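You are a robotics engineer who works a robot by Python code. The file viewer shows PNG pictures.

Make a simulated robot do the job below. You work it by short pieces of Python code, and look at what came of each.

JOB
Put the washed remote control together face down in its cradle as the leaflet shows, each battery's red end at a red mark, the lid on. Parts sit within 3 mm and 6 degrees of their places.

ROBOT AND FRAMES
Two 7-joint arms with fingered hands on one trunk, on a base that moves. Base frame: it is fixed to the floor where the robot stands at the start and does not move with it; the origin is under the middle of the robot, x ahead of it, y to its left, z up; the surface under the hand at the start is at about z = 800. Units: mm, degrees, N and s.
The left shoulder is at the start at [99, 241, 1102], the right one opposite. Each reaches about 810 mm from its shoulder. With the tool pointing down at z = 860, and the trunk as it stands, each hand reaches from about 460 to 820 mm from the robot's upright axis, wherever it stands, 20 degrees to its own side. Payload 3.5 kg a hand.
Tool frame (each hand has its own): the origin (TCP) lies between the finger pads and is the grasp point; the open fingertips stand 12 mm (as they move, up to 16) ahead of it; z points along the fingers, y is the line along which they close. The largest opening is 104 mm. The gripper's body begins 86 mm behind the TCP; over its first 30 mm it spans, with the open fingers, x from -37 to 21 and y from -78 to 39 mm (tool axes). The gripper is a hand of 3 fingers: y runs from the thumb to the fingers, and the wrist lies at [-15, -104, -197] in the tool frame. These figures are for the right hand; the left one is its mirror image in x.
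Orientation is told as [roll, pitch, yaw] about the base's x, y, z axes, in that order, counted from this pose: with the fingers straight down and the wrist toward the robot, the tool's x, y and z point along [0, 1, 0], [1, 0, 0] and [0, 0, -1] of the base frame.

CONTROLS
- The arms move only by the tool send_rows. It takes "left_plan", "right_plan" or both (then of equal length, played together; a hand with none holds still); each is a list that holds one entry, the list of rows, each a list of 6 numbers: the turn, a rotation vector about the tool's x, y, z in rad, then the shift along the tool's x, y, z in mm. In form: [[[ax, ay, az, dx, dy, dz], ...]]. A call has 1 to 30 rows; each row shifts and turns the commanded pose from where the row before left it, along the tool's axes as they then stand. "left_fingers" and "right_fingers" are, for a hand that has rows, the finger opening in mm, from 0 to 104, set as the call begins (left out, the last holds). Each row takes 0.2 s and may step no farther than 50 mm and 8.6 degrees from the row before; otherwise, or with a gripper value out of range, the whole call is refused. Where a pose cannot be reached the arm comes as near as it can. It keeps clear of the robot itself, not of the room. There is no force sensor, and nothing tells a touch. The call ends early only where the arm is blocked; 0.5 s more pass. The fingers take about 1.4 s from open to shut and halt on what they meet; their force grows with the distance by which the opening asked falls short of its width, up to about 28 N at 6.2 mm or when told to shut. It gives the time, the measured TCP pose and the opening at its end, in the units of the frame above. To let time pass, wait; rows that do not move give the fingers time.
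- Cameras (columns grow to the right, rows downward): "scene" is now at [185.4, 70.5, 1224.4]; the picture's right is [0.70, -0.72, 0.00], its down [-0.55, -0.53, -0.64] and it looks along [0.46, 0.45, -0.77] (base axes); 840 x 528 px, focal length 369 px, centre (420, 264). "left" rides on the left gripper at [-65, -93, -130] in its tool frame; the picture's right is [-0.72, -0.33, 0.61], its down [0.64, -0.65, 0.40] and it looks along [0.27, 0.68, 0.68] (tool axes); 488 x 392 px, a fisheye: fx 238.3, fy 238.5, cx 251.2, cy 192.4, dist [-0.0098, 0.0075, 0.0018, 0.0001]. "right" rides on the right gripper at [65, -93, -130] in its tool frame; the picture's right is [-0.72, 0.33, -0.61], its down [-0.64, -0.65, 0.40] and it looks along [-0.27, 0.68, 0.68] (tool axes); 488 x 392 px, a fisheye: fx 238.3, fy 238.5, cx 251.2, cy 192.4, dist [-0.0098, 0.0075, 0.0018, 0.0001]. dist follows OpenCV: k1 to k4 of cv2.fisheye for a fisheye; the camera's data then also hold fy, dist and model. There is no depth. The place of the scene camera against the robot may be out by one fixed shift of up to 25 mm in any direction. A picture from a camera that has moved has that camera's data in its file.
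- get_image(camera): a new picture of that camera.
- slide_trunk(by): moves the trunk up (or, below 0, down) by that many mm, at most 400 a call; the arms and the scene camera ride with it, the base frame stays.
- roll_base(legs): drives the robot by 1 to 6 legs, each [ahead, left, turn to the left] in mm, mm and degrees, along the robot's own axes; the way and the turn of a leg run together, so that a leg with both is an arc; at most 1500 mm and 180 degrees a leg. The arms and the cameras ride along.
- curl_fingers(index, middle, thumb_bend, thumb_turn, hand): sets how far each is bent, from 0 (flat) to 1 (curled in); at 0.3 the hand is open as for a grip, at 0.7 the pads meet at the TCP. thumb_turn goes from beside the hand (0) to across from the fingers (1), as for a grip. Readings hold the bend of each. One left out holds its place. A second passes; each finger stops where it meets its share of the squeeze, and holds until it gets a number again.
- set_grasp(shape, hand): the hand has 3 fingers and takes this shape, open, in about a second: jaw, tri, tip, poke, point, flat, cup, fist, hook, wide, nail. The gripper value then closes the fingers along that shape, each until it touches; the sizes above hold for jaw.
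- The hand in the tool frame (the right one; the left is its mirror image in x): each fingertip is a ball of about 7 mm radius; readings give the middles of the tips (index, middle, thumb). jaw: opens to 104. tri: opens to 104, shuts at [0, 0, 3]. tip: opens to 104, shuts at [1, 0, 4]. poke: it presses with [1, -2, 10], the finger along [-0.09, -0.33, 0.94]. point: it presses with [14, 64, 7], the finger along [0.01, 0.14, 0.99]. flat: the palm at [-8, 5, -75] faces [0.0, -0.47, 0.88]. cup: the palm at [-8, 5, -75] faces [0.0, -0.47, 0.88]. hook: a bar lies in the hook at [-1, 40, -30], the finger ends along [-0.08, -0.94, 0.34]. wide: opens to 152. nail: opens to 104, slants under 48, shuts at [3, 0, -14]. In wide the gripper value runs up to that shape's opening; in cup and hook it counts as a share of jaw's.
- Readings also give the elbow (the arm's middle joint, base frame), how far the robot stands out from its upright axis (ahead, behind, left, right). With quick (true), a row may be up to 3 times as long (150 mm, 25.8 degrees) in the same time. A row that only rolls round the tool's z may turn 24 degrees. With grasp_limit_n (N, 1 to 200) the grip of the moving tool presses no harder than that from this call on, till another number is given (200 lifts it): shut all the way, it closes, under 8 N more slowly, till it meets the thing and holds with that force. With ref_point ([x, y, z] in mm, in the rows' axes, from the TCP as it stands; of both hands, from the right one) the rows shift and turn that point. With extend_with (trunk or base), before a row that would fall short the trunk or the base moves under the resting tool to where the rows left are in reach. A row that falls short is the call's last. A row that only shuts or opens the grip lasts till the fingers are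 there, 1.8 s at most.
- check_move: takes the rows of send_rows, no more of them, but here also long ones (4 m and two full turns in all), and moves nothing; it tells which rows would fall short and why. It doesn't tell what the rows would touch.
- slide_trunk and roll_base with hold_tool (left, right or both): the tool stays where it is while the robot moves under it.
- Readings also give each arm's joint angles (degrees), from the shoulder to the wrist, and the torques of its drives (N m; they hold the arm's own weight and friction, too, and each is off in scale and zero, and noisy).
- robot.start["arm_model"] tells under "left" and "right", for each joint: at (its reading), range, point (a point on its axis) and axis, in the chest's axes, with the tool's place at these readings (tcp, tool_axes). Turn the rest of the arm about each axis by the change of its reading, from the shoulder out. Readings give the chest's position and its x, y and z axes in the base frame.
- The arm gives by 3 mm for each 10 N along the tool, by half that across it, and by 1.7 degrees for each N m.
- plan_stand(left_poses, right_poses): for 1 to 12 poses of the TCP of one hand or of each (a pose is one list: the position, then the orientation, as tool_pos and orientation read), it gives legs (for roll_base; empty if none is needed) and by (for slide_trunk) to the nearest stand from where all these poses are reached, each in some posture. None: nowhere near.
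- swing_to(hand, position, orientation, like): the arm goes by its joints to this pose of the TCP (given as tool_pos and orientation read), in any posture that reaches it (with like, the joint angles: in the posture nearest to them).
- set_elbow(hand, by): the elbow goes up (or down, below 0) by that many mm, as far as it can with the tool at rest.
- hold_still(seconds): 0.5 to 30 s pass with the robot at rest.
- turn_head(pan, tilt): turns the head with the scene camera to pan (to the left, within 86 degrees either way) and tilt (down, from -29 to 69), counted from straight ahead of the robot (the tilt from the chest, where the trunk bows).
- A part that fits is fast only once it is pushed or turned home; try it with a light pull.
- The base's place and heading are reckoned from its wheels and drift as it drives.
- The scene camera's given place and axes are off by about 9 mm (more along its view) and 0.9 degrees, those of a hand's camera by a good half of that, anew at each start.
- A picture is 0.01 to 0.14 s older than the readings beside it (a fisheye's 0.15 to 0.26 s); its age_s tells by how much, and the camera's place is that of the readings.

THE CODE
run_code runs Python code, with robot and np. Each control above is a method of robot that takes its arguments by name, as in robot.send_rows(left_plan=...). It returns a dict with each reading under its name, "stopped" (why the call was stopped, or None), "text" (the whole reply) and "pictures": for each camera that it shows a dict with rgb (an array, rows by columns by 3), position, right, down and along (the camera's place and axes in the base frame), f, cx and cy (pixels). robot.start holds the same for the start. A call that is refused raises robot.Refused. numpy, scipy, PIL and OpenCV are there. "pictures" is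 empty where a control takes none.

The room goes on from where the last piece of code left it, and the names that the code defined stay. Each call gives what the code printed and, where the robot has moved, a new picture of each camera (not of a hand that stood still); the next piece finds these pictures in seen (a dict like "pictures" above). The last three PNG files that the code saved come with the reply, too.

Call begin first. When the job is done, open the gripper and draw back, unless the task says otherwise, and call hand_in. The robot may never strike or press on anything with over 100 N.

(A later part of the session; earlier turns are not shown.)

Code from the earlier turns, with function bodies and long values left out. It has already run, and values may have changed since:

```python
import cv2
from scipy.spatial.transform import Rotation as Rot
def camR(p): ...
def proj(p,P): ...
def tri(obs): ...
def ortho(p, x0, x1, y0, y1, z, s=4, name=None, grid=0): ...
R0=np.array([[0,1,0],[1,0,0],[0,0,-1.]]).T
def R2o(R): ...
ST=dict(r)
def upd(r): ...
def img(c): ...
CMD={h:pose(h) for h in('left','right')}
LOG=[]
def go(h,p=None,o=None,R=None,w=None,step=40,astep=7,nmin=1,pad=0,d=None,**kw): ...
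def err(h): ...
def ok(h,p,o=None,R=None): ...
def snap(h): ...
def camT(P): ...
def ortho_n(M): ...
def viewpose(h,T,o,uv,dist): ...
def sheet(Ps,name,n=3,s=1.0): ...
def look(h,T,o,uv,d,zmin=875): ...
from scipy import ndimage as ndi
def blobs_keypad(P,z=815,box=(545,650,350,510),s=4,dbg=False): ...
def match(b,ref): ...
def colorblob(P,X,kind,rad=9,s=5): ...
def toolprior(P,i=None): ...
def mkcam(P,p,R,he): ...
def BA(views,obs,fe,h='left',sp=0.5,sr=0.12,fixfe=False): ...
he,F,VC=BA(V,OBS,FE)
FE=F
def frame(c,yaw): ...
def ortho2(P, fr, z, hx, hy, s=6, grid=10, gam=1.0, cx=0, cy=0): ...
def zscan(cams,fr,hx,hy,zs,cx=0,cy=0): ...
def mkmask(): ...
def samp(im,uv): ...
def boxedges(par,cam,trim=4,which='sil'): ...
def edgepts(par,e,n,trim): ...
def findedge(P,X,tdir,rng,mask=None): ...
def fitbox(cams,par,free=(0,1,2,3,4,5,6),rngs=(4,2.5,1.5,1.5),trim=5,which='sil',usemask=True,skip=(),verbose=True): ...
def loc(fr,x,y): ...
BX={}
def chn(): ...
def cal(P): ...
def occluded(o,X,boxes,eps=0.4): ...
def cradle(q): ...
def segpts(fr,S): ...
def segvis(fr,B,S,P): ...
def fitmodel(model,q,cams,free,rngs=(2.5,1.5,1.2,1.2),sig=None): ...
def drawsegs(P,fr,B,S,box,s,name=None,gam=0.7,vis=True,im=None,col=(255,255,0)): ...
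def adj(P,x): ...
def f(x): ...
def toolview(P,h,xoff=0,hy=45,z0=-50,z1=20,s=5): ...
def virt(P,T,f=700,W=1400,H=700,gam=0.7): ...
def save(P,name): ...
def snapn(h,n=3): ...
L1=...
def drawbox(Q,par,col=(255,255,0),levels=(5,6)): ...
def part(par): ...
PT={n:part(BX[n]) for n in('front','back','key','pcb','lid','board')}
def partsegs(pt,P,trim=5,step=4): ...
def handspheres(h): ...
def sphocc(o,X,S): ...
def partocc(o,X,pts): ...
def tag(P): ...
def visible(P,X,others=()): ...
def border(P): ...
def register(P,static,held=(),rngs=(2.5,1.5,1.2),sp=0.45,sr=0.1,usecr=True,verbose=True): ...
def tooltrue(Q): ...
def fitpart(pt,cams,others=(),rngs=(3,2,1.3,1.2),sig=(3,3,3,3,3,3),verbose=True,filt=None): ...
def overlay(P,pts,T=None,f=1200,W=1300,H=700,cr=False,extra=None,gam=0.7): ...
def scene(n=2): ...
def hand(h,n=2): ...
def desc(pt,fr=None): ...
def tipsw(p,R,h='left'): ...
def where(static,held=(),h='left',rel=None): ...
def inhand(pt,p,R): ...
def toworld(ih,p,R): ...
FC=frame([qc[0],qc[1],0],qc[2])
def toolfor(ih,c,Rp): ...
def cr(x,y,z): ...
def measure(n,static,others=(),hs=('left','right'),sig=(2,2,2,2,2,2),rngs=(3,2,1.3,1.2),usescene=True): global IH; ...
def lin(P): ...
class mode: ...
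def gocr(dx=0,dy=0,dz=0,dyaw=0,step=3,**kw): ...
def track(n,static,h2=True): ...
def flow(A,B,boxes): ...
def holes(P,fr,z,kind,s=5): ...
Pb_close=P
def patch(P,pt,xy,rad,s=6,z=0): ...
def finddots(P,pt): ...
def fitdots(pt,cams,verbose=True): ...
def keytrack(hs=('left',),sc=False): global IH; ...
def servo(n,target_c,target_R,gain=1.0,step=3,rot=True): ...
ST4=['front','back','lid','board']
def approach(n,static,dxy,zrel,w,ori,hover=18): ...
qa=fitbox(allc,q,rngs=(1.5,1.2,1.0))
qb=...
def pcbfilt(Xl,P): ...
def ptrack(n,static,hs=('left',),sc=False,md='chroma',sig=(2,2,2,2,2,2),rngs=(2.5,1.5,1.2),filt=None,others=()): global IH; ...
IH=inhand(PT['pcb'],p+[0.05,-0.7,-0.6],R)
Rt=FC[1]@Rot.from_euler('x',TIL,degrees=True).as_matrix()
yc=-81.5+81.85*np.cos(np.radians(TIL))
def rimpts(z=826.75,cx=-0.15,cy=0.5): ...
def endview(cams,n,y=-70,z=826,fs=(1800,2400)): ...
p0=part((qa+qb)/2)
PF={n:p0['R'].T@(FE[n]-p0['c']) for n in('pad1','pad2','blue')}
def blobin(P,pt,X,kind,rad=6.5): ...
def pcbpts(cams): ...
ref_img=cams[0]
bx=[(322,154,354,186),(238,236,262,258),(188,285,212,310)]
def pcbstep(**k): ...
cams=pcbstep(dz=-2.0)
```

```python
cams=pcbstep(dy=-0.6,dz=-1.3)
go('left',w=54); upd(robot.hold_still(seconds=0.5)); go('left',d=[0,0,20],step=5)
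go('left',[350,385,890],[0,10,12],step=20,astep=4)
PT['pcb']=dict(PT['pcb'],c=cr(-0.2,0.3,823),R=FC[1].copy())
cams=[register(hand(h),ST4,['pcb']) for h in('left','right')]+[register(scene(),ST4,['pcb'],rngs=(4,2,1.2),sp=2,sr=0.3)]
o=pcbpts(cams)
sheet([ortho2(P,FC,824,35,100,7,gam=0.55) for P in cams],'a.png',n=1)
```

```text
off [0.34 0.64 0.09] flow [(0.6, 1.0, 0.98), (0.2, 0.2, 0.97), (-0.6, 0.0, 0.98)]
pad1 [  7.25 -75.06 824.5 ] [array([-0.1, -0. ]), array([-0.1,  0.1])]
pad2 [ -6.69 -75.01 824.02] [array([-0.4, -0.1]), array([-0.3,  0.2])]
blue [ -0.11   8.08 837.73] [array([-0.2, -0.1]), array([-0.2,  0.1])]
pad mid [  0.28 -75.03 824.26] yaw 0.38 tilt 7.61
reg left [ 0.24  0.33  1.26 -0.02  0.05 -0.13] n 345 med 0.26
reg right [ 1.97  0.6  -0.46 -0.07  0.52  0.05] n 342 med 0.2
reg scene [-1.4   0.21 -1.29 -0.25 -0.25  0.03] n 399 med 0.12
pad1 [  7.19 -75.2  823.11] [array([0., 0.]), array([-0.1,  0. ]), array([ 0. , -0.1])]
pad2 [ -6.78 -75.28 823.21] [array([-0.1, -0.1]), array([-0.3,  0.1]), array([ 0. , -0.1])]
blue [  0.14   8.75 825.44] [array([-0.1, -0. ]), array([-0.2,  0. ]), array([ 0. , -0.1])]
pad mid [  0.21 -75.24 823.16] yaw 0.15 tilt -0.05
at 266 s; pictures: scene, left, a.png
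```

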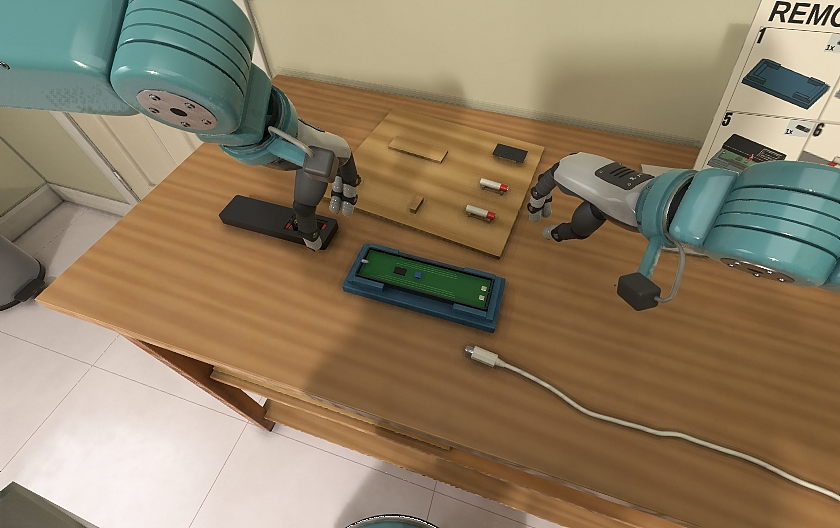

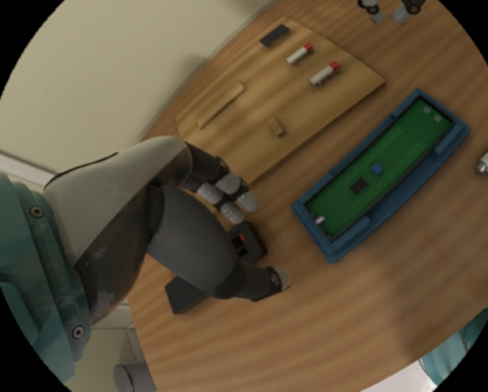

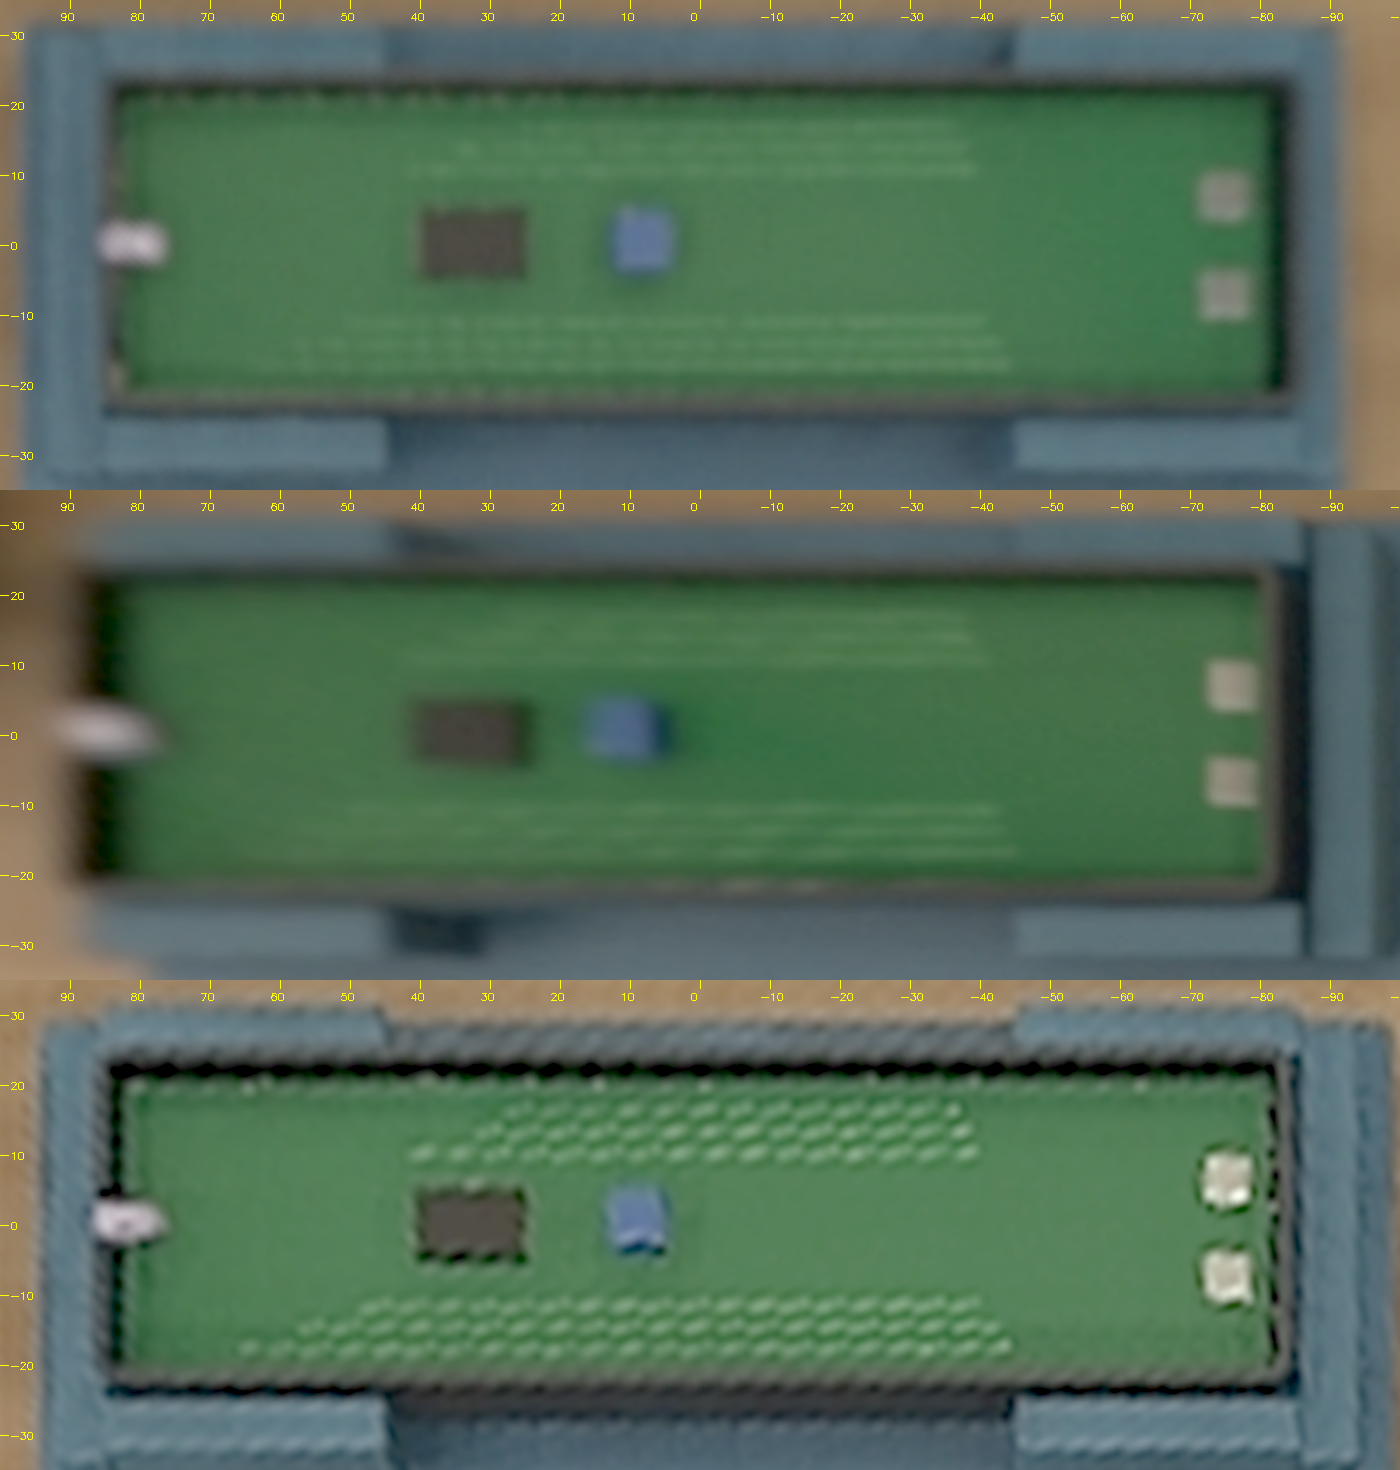

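```python
PT['pcb']=dict(PT['pcb'],c=cr(0.4,0.5,823.05))
ST5=['front','lid','board']
PT['back']=fitpart(PT['back'],[cams[0],cams[2]],sig=(2,2,1,.1,.1,2)); print(desc(PT['back']))
pb0=part(BX['back']); RM={n:pb0['R'].T@(FE[n]-pb0['c']) for n in('r1','r2')}; print(RM)
P,p,R,k=approach('back',ST5,(0.5,-3.0),-1.8,57,[0,-0.8,12.9],hover=20)
```

```text
fit [-0.04 -0.18  0.14  0.02  0.02  0.09] n [42, 88] med 0.05
(array([364.34, 510.68, 817.23]), array([-0.02, -0.3 , 12.74]))
{'r1': array([  6.92, -71.12,  -1.48]), 'r2': array([ -7.3 , -20.81,  -1.39])}
reg left [ 0.75 -0.41 -0.29 -0.03  0.25  0.04] n 114 med 0.16
true-cmd [ 0.53 -0.25 -0.16] true [366.02 507.62 835.27] [ 0.17 -0.51 12.67]
tips rel [[36.8, -9.7, 14.3], [37.4, 7.0, 14.3], [-35.2, -3.5, 14.8]] w 56.7
reg left [ 1.32 -0.07 -0.23  0.04  0.42  0.16] n 97 med 0.14
true-cmd [ 0.74  0.25 -0.09] true [365.7  508.36 820.5 ] [ 0.31 -0.31 12.74]
tips rel [[36.5, -8.8, -0.6], [37.1, 7.9, -0.6], [-35.5, -2.7, 0.2]] w 57.0
reg left [1.14 0.06 0.01 0.14 0.35 0.16] n 101 med 0.15
true-cmd [1.58 0.1  0.14] true [366.4  507.88 815.69] [ 0.34 -0.41 12.75]
tips rel [[37.1, -9.5, -5.3], [37.7, 7.2, -5.3], [-34.9, -3.4, -4.7]] w 57.1
fit [-0.21 -1.39 -0.36 -0.   -0.    0.21] n [5] med 0.11
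tcp rel part [ 1.59 -1.8  -1.19]
at 273 s; pictures: scene, left
```

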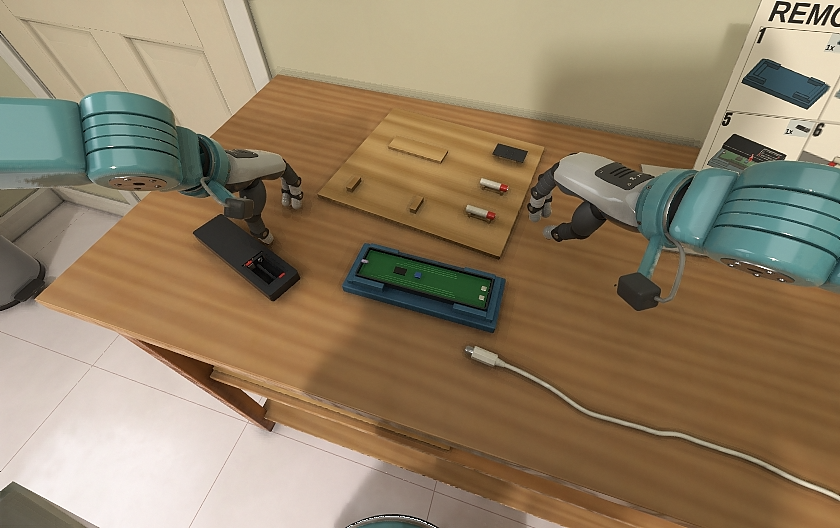

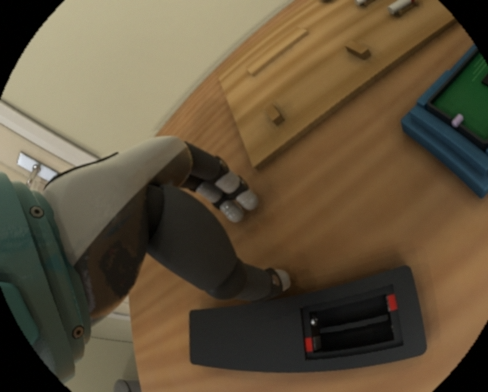

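```python
for h,p1,Rb,pm,Rm,q,tq in LOG[-8:]: print(h,p1,R2o(Rb),pm,q,tq)
print(ST['time'],ST['left_elbow'],ST['chest position'])
Sx=register(scene(),['front','lid','board'],rngs=(4,2,1.2),sp=2,sr=0.3)
ortho(Sx,200,480,330,660,817,4,'a.png',20);
```

```text
left [380.89 270.68 836.77] [10.78 -0.99 13.16] [380.6 271.1 837.2] [101.8, 27.5, -104.1, 128.3, 46.4, -99.6, 103.2] [10.34, -0.59, 3.85, -0.7, -0.61, -0.12, 0.22]
left [380.89 270.68 836.77] [10.78 -0.99 13.16] [380.5 271.1 836.7] [101.7, 27.5, -104.2, 128.2, 46.3, -99.6, 103.2] [11.06, -0.58, 4.47, -0.31, -0.56, -0.24, 0.19]
left [380.89 270.68 856.77] [10.78 -0.99 13.16] [380.7 270.8 855.8] [103.5, 27.9, -101.7, 129.2, 49.3, -101.0, 102.2] [11.32, 0.07, 4.51, -0.41, -0.53, -0.27, 0.18]
left [350. 385. 890.] [ 0. 10. 12.] [350.3 386.1 890. ] [107.0, 63.3, -94.5, 135.5, 64.2, -81.9, 77.9] [9.09, -1.15, 4.71, -0.69, -0.44, 0.06, 0.25]
left [365.49 507.86 885.  ] [ 0.  -0.8 12.9] [366.9 507.8 885.5] [102.1, 84.3, -93.8, 131.0, 55.1, -64.8, 59.2] [6.6, -0.46, 5.14, -0.62, -0.43, 0.28, 0.25]
left [365.49 507.86 835.43] [ 0.  -0.8 12.9] [365.8 508.3 836.4] [95.1, 82.9, -97.3, 129.2, 45.4, -58.7, 64.4] [6.07, 0.89, 4.72, -0.29, -0.53, 0.35, 0.27]
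left [364.96 508.11 820.59] [ 0.  -0.8 12.9] [366.  507.4 821.5] [93.1, 82.4, -98.3, 128.4, 42.6, -57.0, 66.0] [5.79, 1.75, 4.79, 0.19, -0.55, 0.38, 0.25]
left [364.82 507.78 815.55] [ 0.  -0.8 12.9] [367.3 506.9 817.4] [92.4, 82.0, -98.5, 128.1, 41.6, -56.6, 66.7] [5.81, 1.69, 4.66, 0.01, -0.43, 0.32, 0.19]
273.1 [33.2, 651.7, 1085.0] [23.3, 106.0, 1106.4]
reg scene [-1.45  0.64 -0.83 -0.32 -0.23  0.04] n 336 med 0.15
at 273 s; pictures: a.png
```

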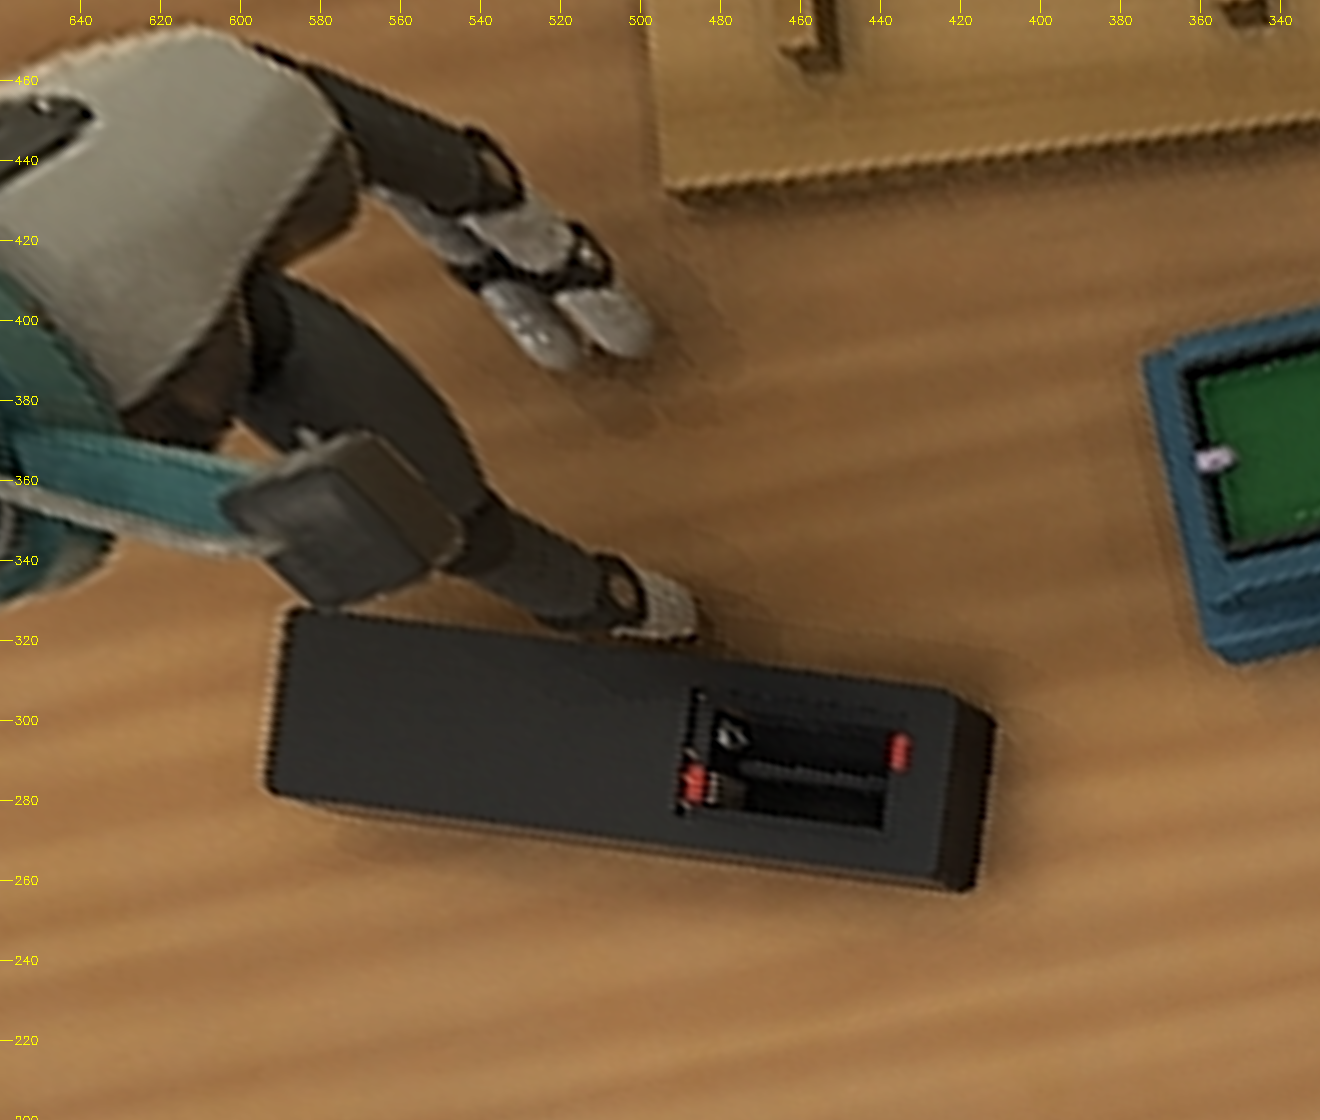

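```python
Pmoved=P
go('left',d=[6,0,4],step=3); go('left',d=[0,0,40],step=8)
PT['back']=dict(PT['back'],c=np.array([293.5,508,817.2]),R=frame([0,0,0],-7.5)[1])
for it in range(2):
    cams=[register(hand('left'),ST5,['back']),register(scene(),ST5,['back'],rngs=(4,2,1.2),sp=2,sr=0.3)]
    PT['back']=fitpart(PT['back'],cams,rngs=(4,3,2,1.2),sig=(4,4,4,2,2,4)); print(ST['time'],desc(PT['back']))
    if it==0: upd(robot.hold_still(seconds=4))
sheet([overlay(P,[PT['back']],f=f,W=900,H=700,gam=0.6) for P,f in zip(cams,(700,2200))],'a.png',n=2)
```

```text
reg left [-0.03 -0.05  0.03 -0.02  0.03  0.03] n 167 med 0.19
reg scene [-1.39  0.62 -0.96 -0.32 -0.24  0.05] n 336 med 0.16
fit [ 1.21 -0.96  0.16 -0.3   0.9   0.24] n [89, 105] med 0.09
275.9 (array([294.58, 506.88, 817.36]), array([-0.3 ,  0.9 , -7.26]))
reg left [-0.03 -0.05 -0.08 -0.02  0.02  0.02] n 168 med 0.19
reg scene [-1.39  0.62 -0.97 -0.31 -0.24  0.05] n 339 med 0.17
fit [ 0.05  0.01 -0.05 -0.02  0.28 -0.  ] n [88, 106] med 0.1
280.4 (array([294.63, 506.89, 817.3 ]), array([-0.32,  1.18, -7.27]))
at 280 s; pictures: scene, left, a.png
```

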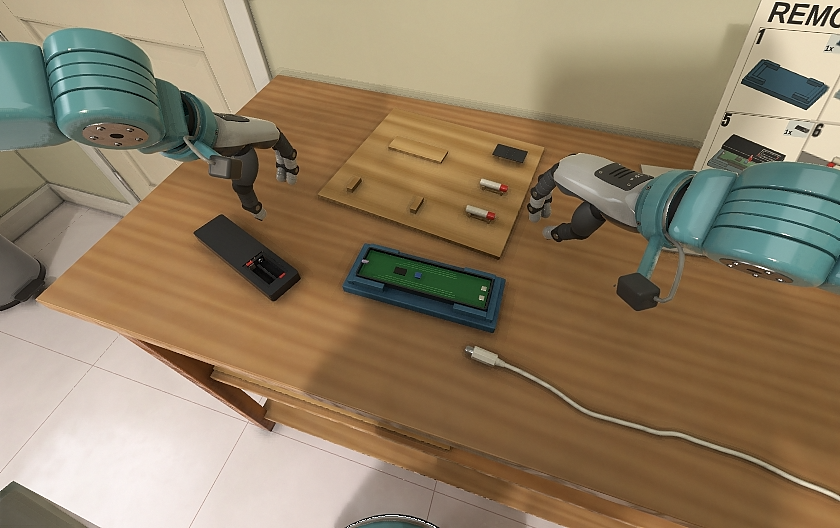

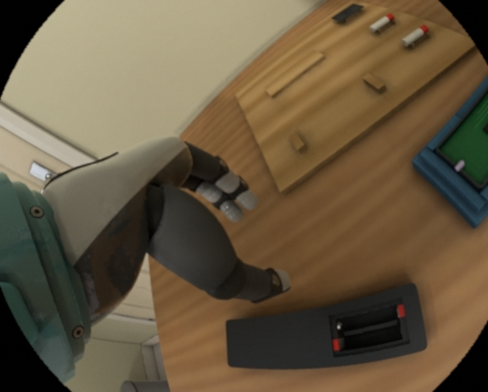

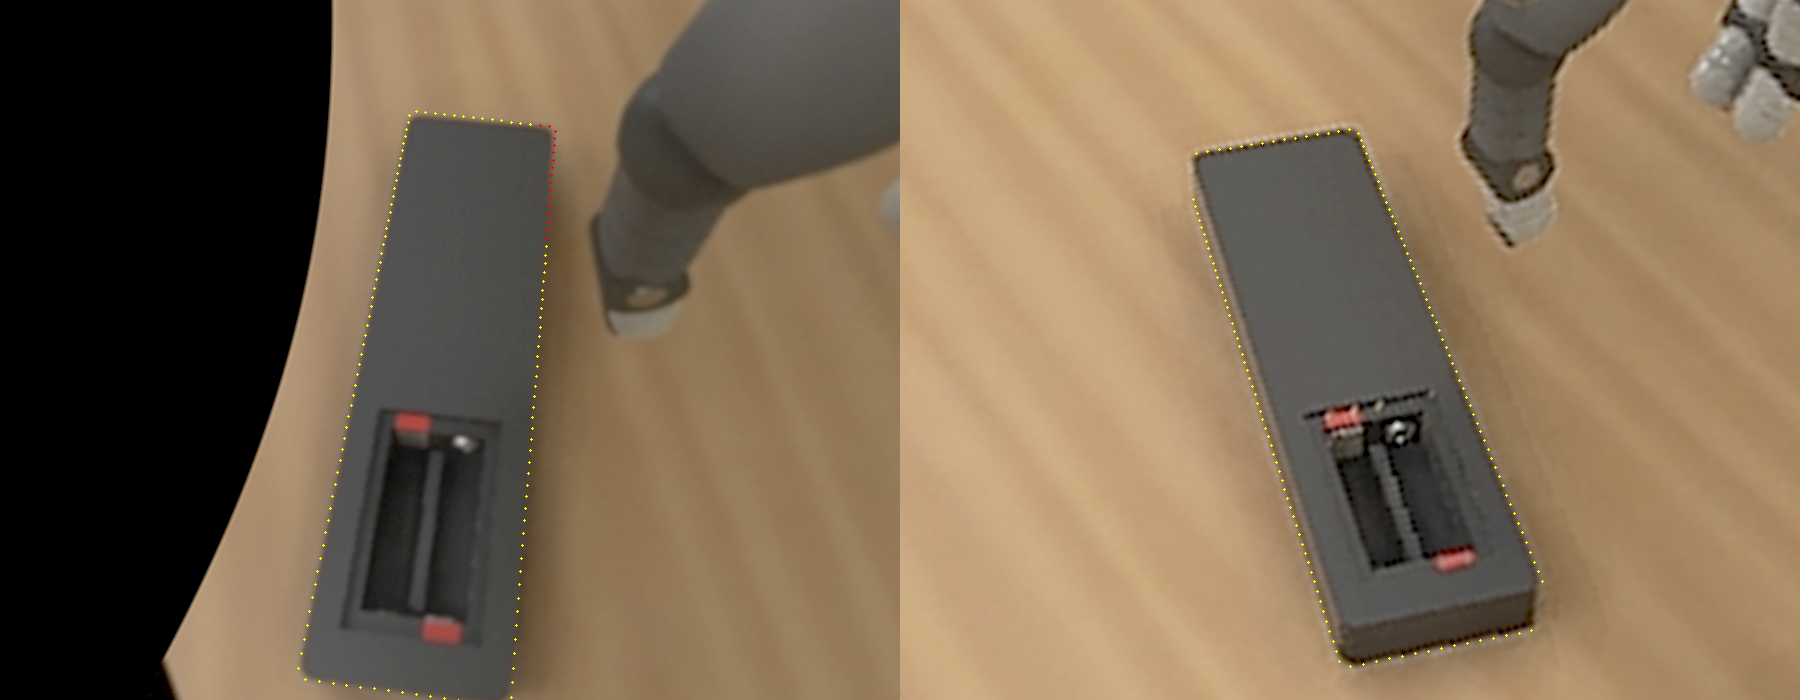

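```python
pbk=dict(PT['back']); pbk['R']=frame([0,0,0],-7.27)[1]
def relcam(P,pt,iters=(2,1.2)):
    q=fitpart(pt,[P],rngs=iters,sig=(1,1,1,.15,.15,1)); Q={k:v for k,v in P.items() if k!='sph'}
    Rc=q['R'].T@camR(P); Q.update(position=q['R'].T@(np.array(P['position'])-q['c']),right=Rc[:,0],down=Rc[:,1],along=Rc[:,2]); return Q
BAY=[relcam(Pmoved,pbk),relcam(cams[0],pbk),relcam(cams[1],pbk),relcam(Pb_close,pb0),relcam(tag(dict(VC[12]))if 0 else VC[12],pb0),relcam(VC[22],pb0),relcam(L1,pb0),relcam(VC[18],pb0)]
for Q in BAY: print(Q['position'])
F0=frame([0,0,0],0)
sheet([ortho2(Q,F0,-1.5,22,36,12,gam=0.45,cy=-46,grid=2) for Q in BAY[:6]],'a.png',n=2)
```

```text
fit [ 0.36  0.23 -0.56 -0.33  0.02  0.22] n [80] med 0.05
fit [-0.04  0.08  0.21 -1.13  0.    0.21] n [87] med 0.06
fit [-0.29  0.03  0.33 -0.18  0.   -0.06] n [105] med 0.07
fit [-0.15 -0.02  0.18 -0.01 -0.02  0.02] n [52] med 0.08
fit [-0.16 -0.66  0.78 -0.09  0.02  0.05] n [106] med 0.12
fit [-0.03 -0.35  0.1   0.05  0.    0.12] n [93] med 0.07
fit [ 0.9  -0.41  0.97  0.39  0.02  0.38] n [83] med 0.06
fit [ 0.67  0.57 -1.54 -1.57 -0.01 -0.53] n [89] med 0.15
[  4.71 -84.39 128.88]
[ 10.07 -85.99 170.68]
[ -97.28 -377.75  395.31]
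[-92.98 -70.25 133.31]
[   5.67 -146.38  196.13]
[ -90.4  -109.03  197.07]
[ -88.76 -192.8    78.35]
[-55.66  54.37 229.69]
at 280 s; pictures: a.png
```

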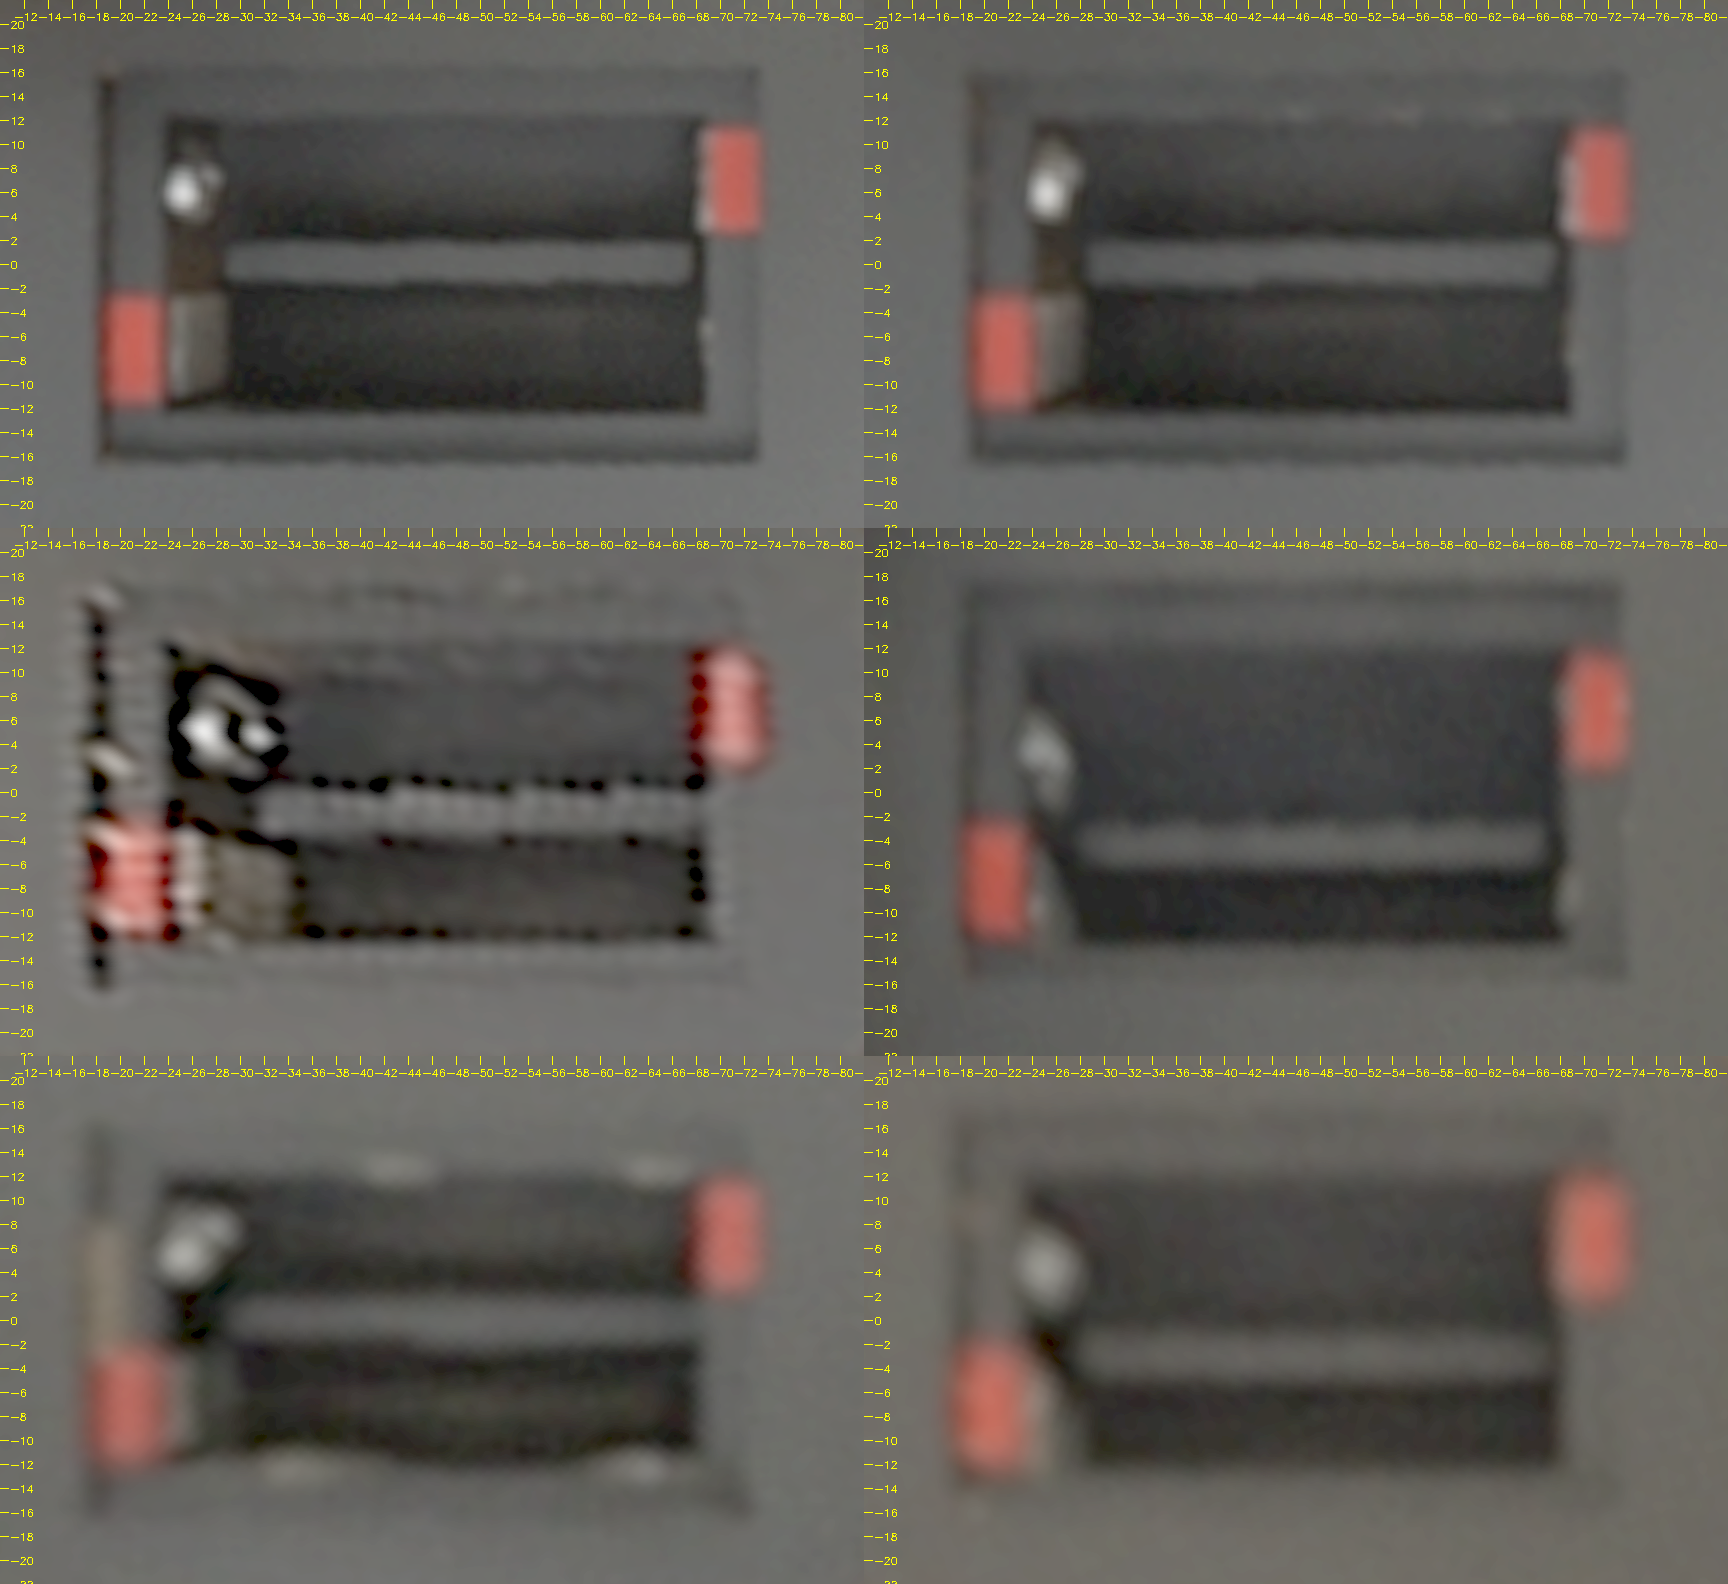

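```python
fbat=[frame([*(FE[n][:2]+frame([0,0,0],6.1)[1][:2,1]*17),0],6.1) for n in('b1','b2')]
ims=[ortho2(P,fbat[k],818.5,12,30,14,gam=0.8,grid=5) for P in (VC[12],VC[13],VC[23],VC[20],L1) for k in(0,1)]
sheet(ims,'a.png',n=2)
def approach(n,static,dxy,zrel,w,ori,hover=18,nmin=25):
    def chk_(P):
        Xl,D=partsegs(PT[n],P,step=min(4,PT[n]['W']/12)); X=Xl@PT[n]['R'].T+PT[n]['c']; uv,nv,g=findedge(P,X,D@PT[n]['R'].T,2,border(P)); v=visible(P,X)
        if (g&v).sum()<0.6*v.sum(): raise RuntimeError('part is not where expected %d/%d'%((g&v).sum(),v.sum()))
    pt=PT[n]; gp=pt['c']+pt['R']@[dxy[0],dxy[1],0]
    go('left',[gp[0],gp[1],875],ori,w=w,step=25,astep=5); go('left',[gp[0],gp[1],gp[2]+zrel+hover],step=12)
    P,p,R=where(static+[n],rel=PT[n]); off=p-CMD['left'][0]; chk_(P)
    go('left',[gp[0]-off[0],gp[1]-off[1],gp[2]+zrel+5-off[2]],step=5)
    P,p,R=where(static+[n],rel=PT[n]); off=(off+2*(p-CMD['left'][0]))/3; chk_(P)
    go('left',[gp[0]-off[0],gp[1]-off[1],gp[2]+zrel-off[2]],step=3)
    P,p,R=where(static+[n],rel=PT[n]); k=fitpart(PT[n],[P],sig=(2,2,1,.1,.1,2)); print('tcp rel part',k['R'].T@(p-k['c']))
    return P,p,R,k
PT['back']=pbk
if ok('left',[294,504,816],[0,-0.8,-7.1]):
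    P,p,R,k=approach('back',ST5,(0.5,-3.0),-1.8,57,[0,-0.8,-7.1],hover=22)
```

```text
reg left [ 1.   -1.04  0.07  0.02  0.08  0.02] n 286 med 0.24
true-cmd [ 1.67 -0.42  0.37] true [296.42 503.43 837.87] [ 0.15 -0.53 -7.35]
tips rel [[37.9, -9.5, 17.1], [38.6, 7.2, 17.0], [-34.1, -3.3, 17.1]] w 57.1
reg left [ 0.96 -0.09  0.83 -0.07  0.19 -0.01] n 235 med 0.24
true-cmd [1.45 0.35 0.64] true [294.53 504.62 820.77] [ 0.05 -0.41 -7.35]
tips rel [[35.9, -8.6, -0.1], [36.5, 8.1, -0.2], [-36.1, -2.4, 0.1]] w 57.1
reg left [ 0.65  0.1   1.32 -0.18  0.27 -0.12] n 234 med 0.21
true-cmd [1.4  0.71 1.3 ] true [294.63 504.47 816.26] [-0.1  -0.37 -7.48]
tips rel [[36.0, -8.8, -4.6], [36.7, 7.9, -4.7], [-36.0, -2.5, -4.4]] w 57.1
fit [ 0.17 -0.05 -0.41 -0.12 -0.03  0.02] n [61] med 0.06
tcp rel part [ 0.13 -2.35 -0.65]
at 286 s; pictures: scene, left, a.png
```

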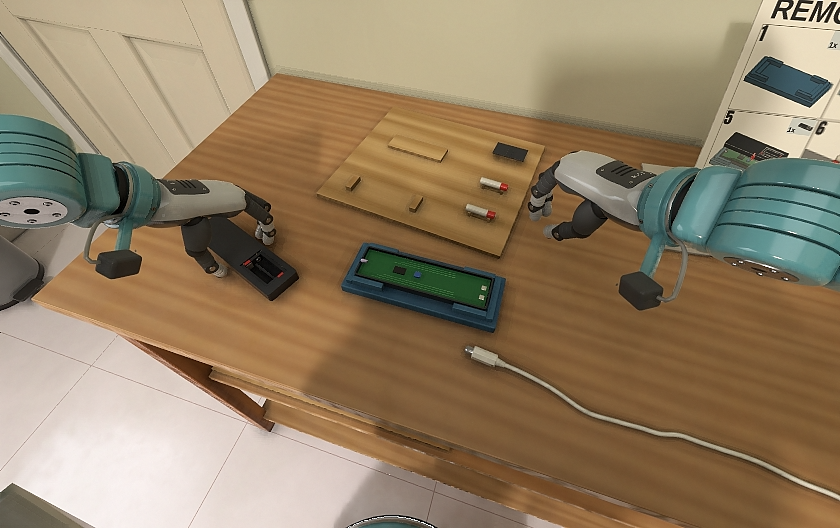

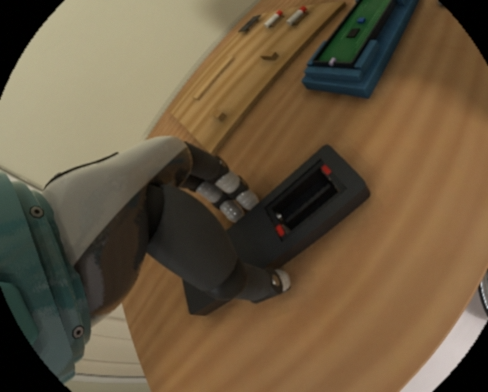

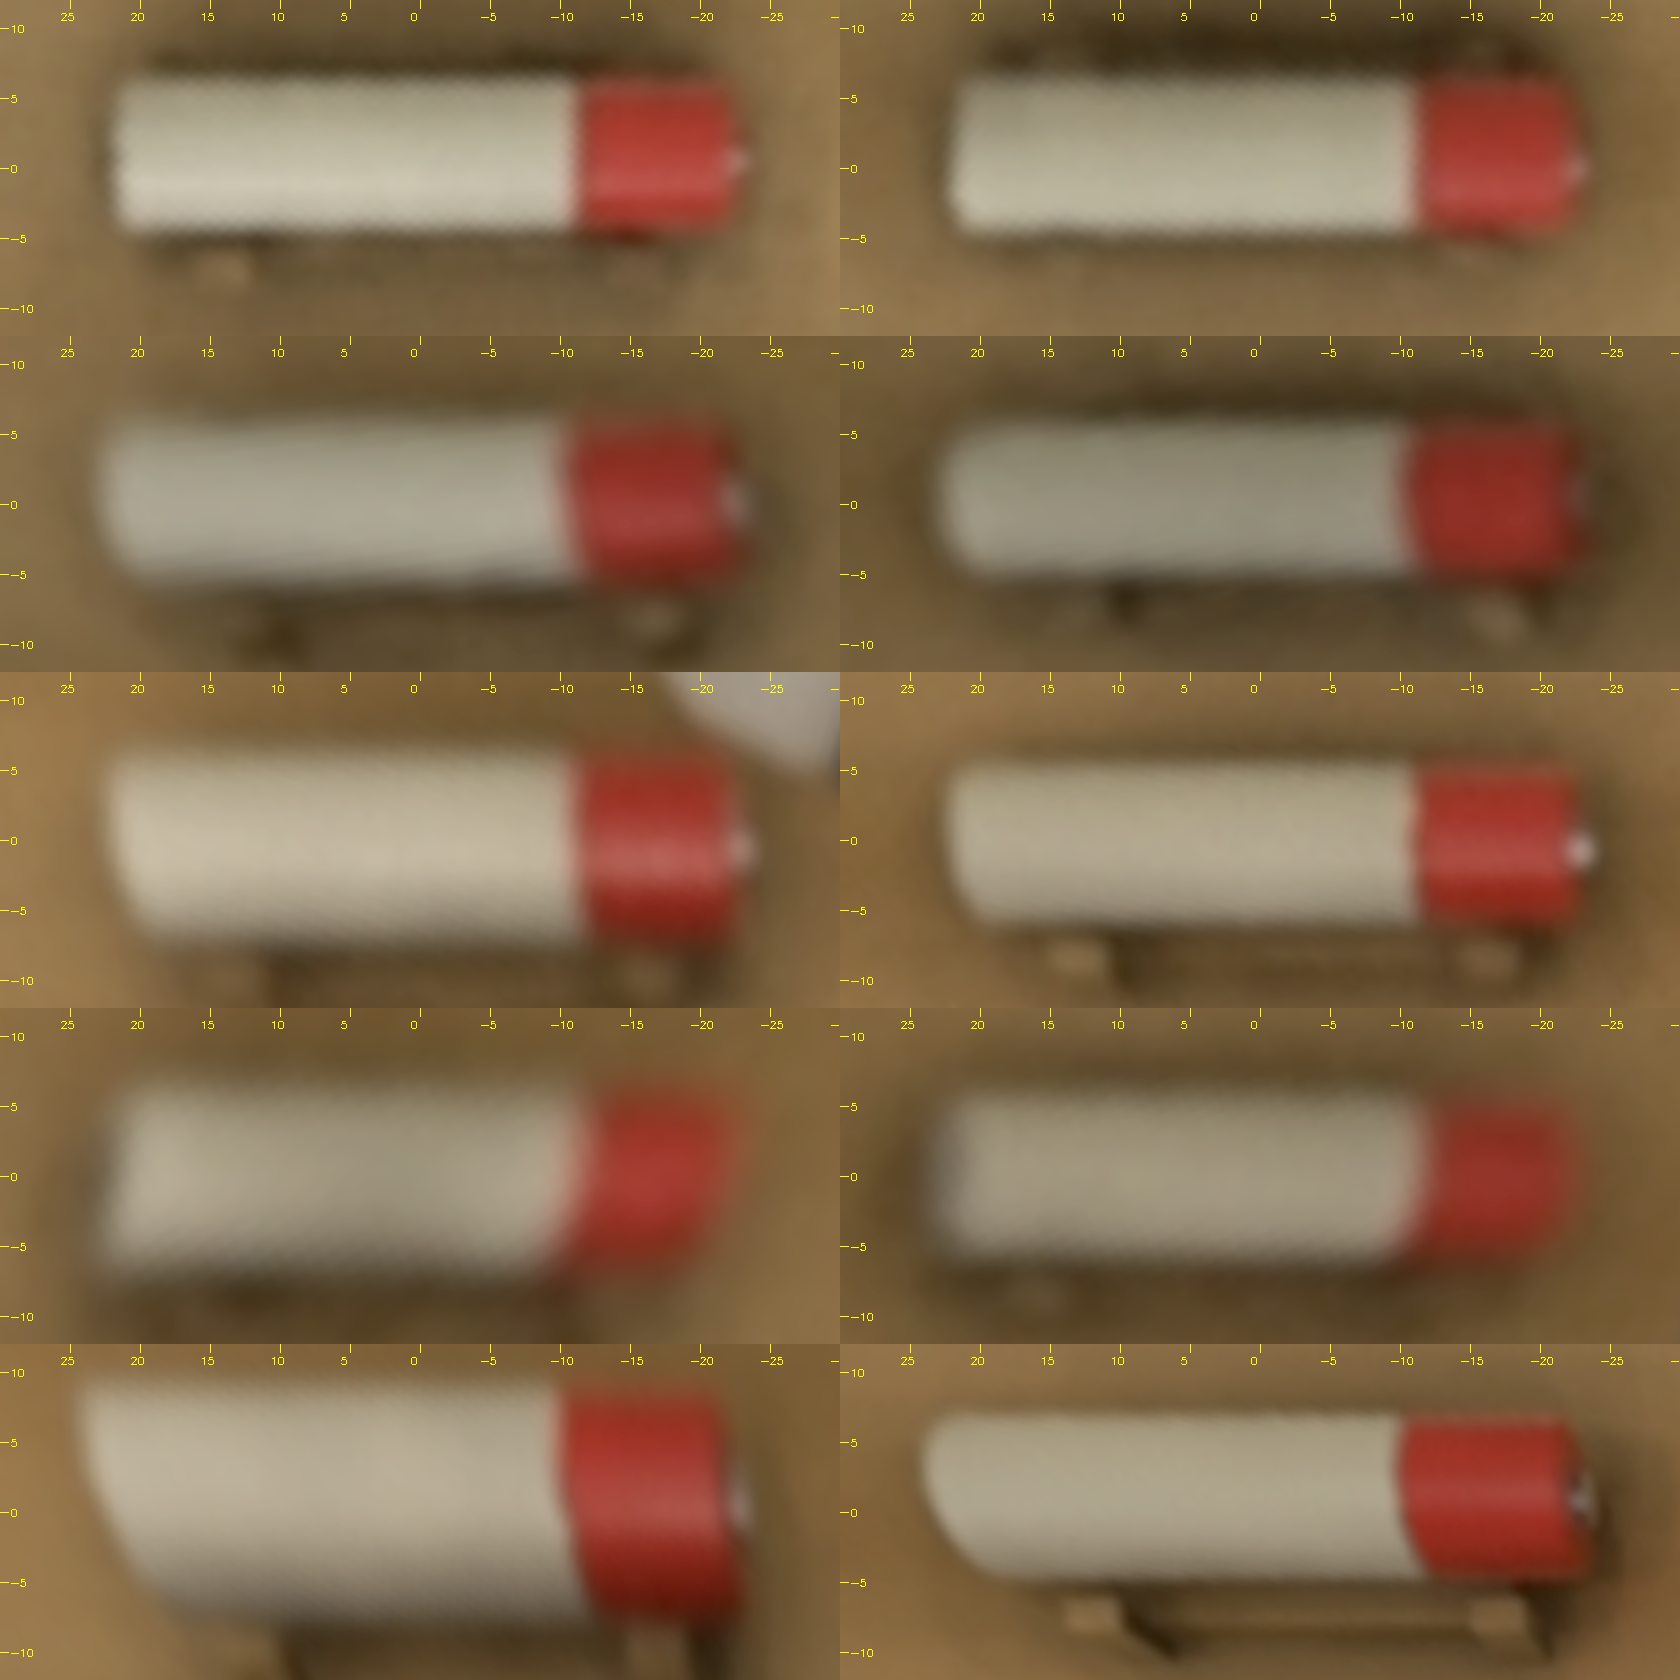

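```python
go('left',w=0,grasp_limit_n=8); print(ST['left_width'],ST['left_fingertips'])
IH=inhand(k,p,R)
cams=ptrack('back',ST5,md='rgb',sig=(2,2,.5,.5,.5,2))
go('left',d=[0,0,12],step=3); go('left',d=[0,0,50],step=10)
cams=ptrack('back',ST5,md='rgb',sc=True,rngs=(4,2.5,1.5,1.2))
tp,tR=toolfor(IH,cr(0,0.5,885),FC[1])
if ok('left',tp,R=tR):
    go('left',[350,400,890],R=tR,step=15,astep=2.5); go('left',tp,R=tR,step=15)
    cams=ptrack('back',ST5,('left','right'),md='rgb',rngs=(4,2.5,1.5,1.2))
    sheet([overlay(P,[PT['back']],f=f,W=900,H=700,gam=0.6,cr=True,T=cr(0,-10,860)) for P,f in zip(cams,(700,900))],'a.png',n=2)
```

```text
43.7 [[-6.9, 27.9, 4.2], [11.1, 29.0, 3.1], [0.0, -29.9, 2.6]]
fit [-0.71 -0.09  0.27  0.08  0.02 -0.24] n [60] med 0.05
t 288.2 off [ 1.08  4.42 -0.03] back (array([-29.99, 251.16, 815.82]), array([ -0.38,  -0.12, -20.65])) ih [ 2.26 -0.85 -0.92] [ 0.06  0.36 -0.01] w 43.4
fit [ 0.3  -0.07 -0.01 -0.2   0.94  1.11] n [56, 64] med 0.2
t 291.4 off [ 1.47  0.86 -0.53] back (array([-30.17, 247.42, 877.32]), array([ -0.19,   0.73, -19.23])) ih [ 2.18 -0.55 -0.9 ] [-0.12  1.3   1.1 ] w 42.8
[380.34 271.01 884.1 ] None left hand would fall short: row 2, 3, 4, 5 (row 2: joint 4 at its end (1 is at the shoulder); short by 38.0 mm and 3.0 degrees; another posture of the arm reaches the last pose; with extend_with the robot looks for a place from which the rows are in reach)
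left fingertips at the last pose, as now bent (base frame): [[409.0, 272.0, 881.0], [406.0, 288.0, 881.0], [352.0, 265.0, 881.0]]
at 291 s; pictures: scene, left
```

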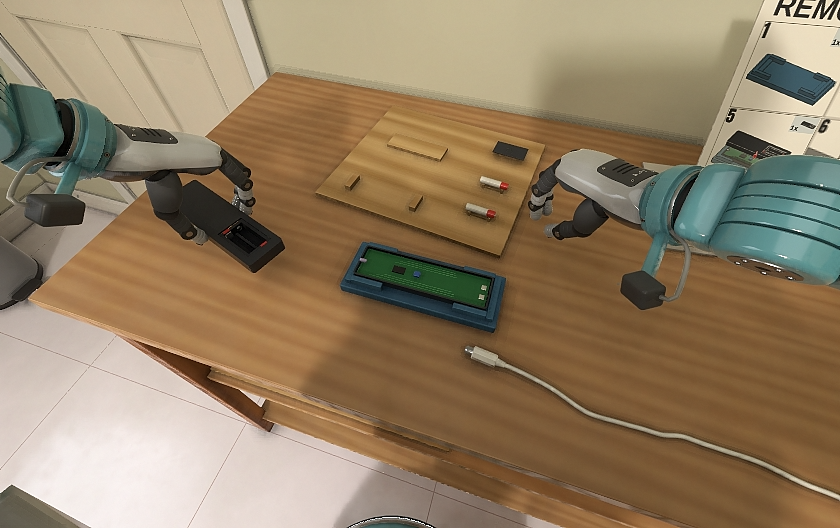

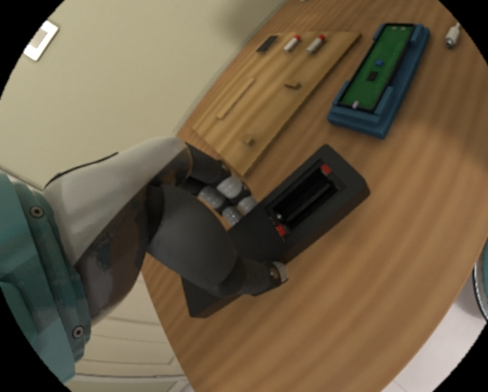

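```python
IH['R']=R0.T@Rot.from_euler('xyz',[0.0,0.5,0.0],degrees=True).as_matrix(); IH['c']=np.array([2.25,-0.85,-0.9])
tp,tR=toolfor(IH,cr(0,0.5,880),FC[1])
if ok('left',[410,480,885],[0,-0.5,3]):
    go('left',[410,480,885],[0,-0.5,3],step=15,astep=2.5)
    cams=ptrack('back',ST5,md='rgb',sc=True,rngs=(3,2,1.5,1.2))
    tp,tR=toolfor(IH,cr(0,0.5,880),FC[1])
    if ok('left',tp,R=tR):
        go('left',tp,R=tR,step=15,astep=2.5)
        cams=ptrack('back',ST5,('left','right'),md='rgb',rngs=(3,2,1.5,1.2))
        sheet([overlay(P,[PT['back']],f=f,W=900,H=700,gam=0.6,cr=True,T=cr(0,-10,855)) for P,f in zip(cams,(700,800))],'a.png',n=2)
```

```text
fit [-0.35  0.62  1.64  0.56  2.66 -0.16] n [52, 71] med 0.23
t 294.1 off [ 0.87 -0.83 -0.73] back (array([ 76.39, 197.29, 886.81]), array([  0.92,   2.47, -10.53])) ih [ 2.87 -1.18 -2.54] [ 0.56  3.16 -0.15] w 43.0
fit [ 0.19 -0.47 -1.33  1.52 -2.49  0.46] n [56, 72] med 0.14
t 298.8 off [ 0.79  0.81 -0.36] back (array([  1.16,   0.66, 878.31]), array([ 1.54, -2.53, -0.09])) ih [ 2.42 -1.07 -1.19] [2.1  0.66 0.26] w 43.2
at 299 s; pictures: scene, left, a.png
```

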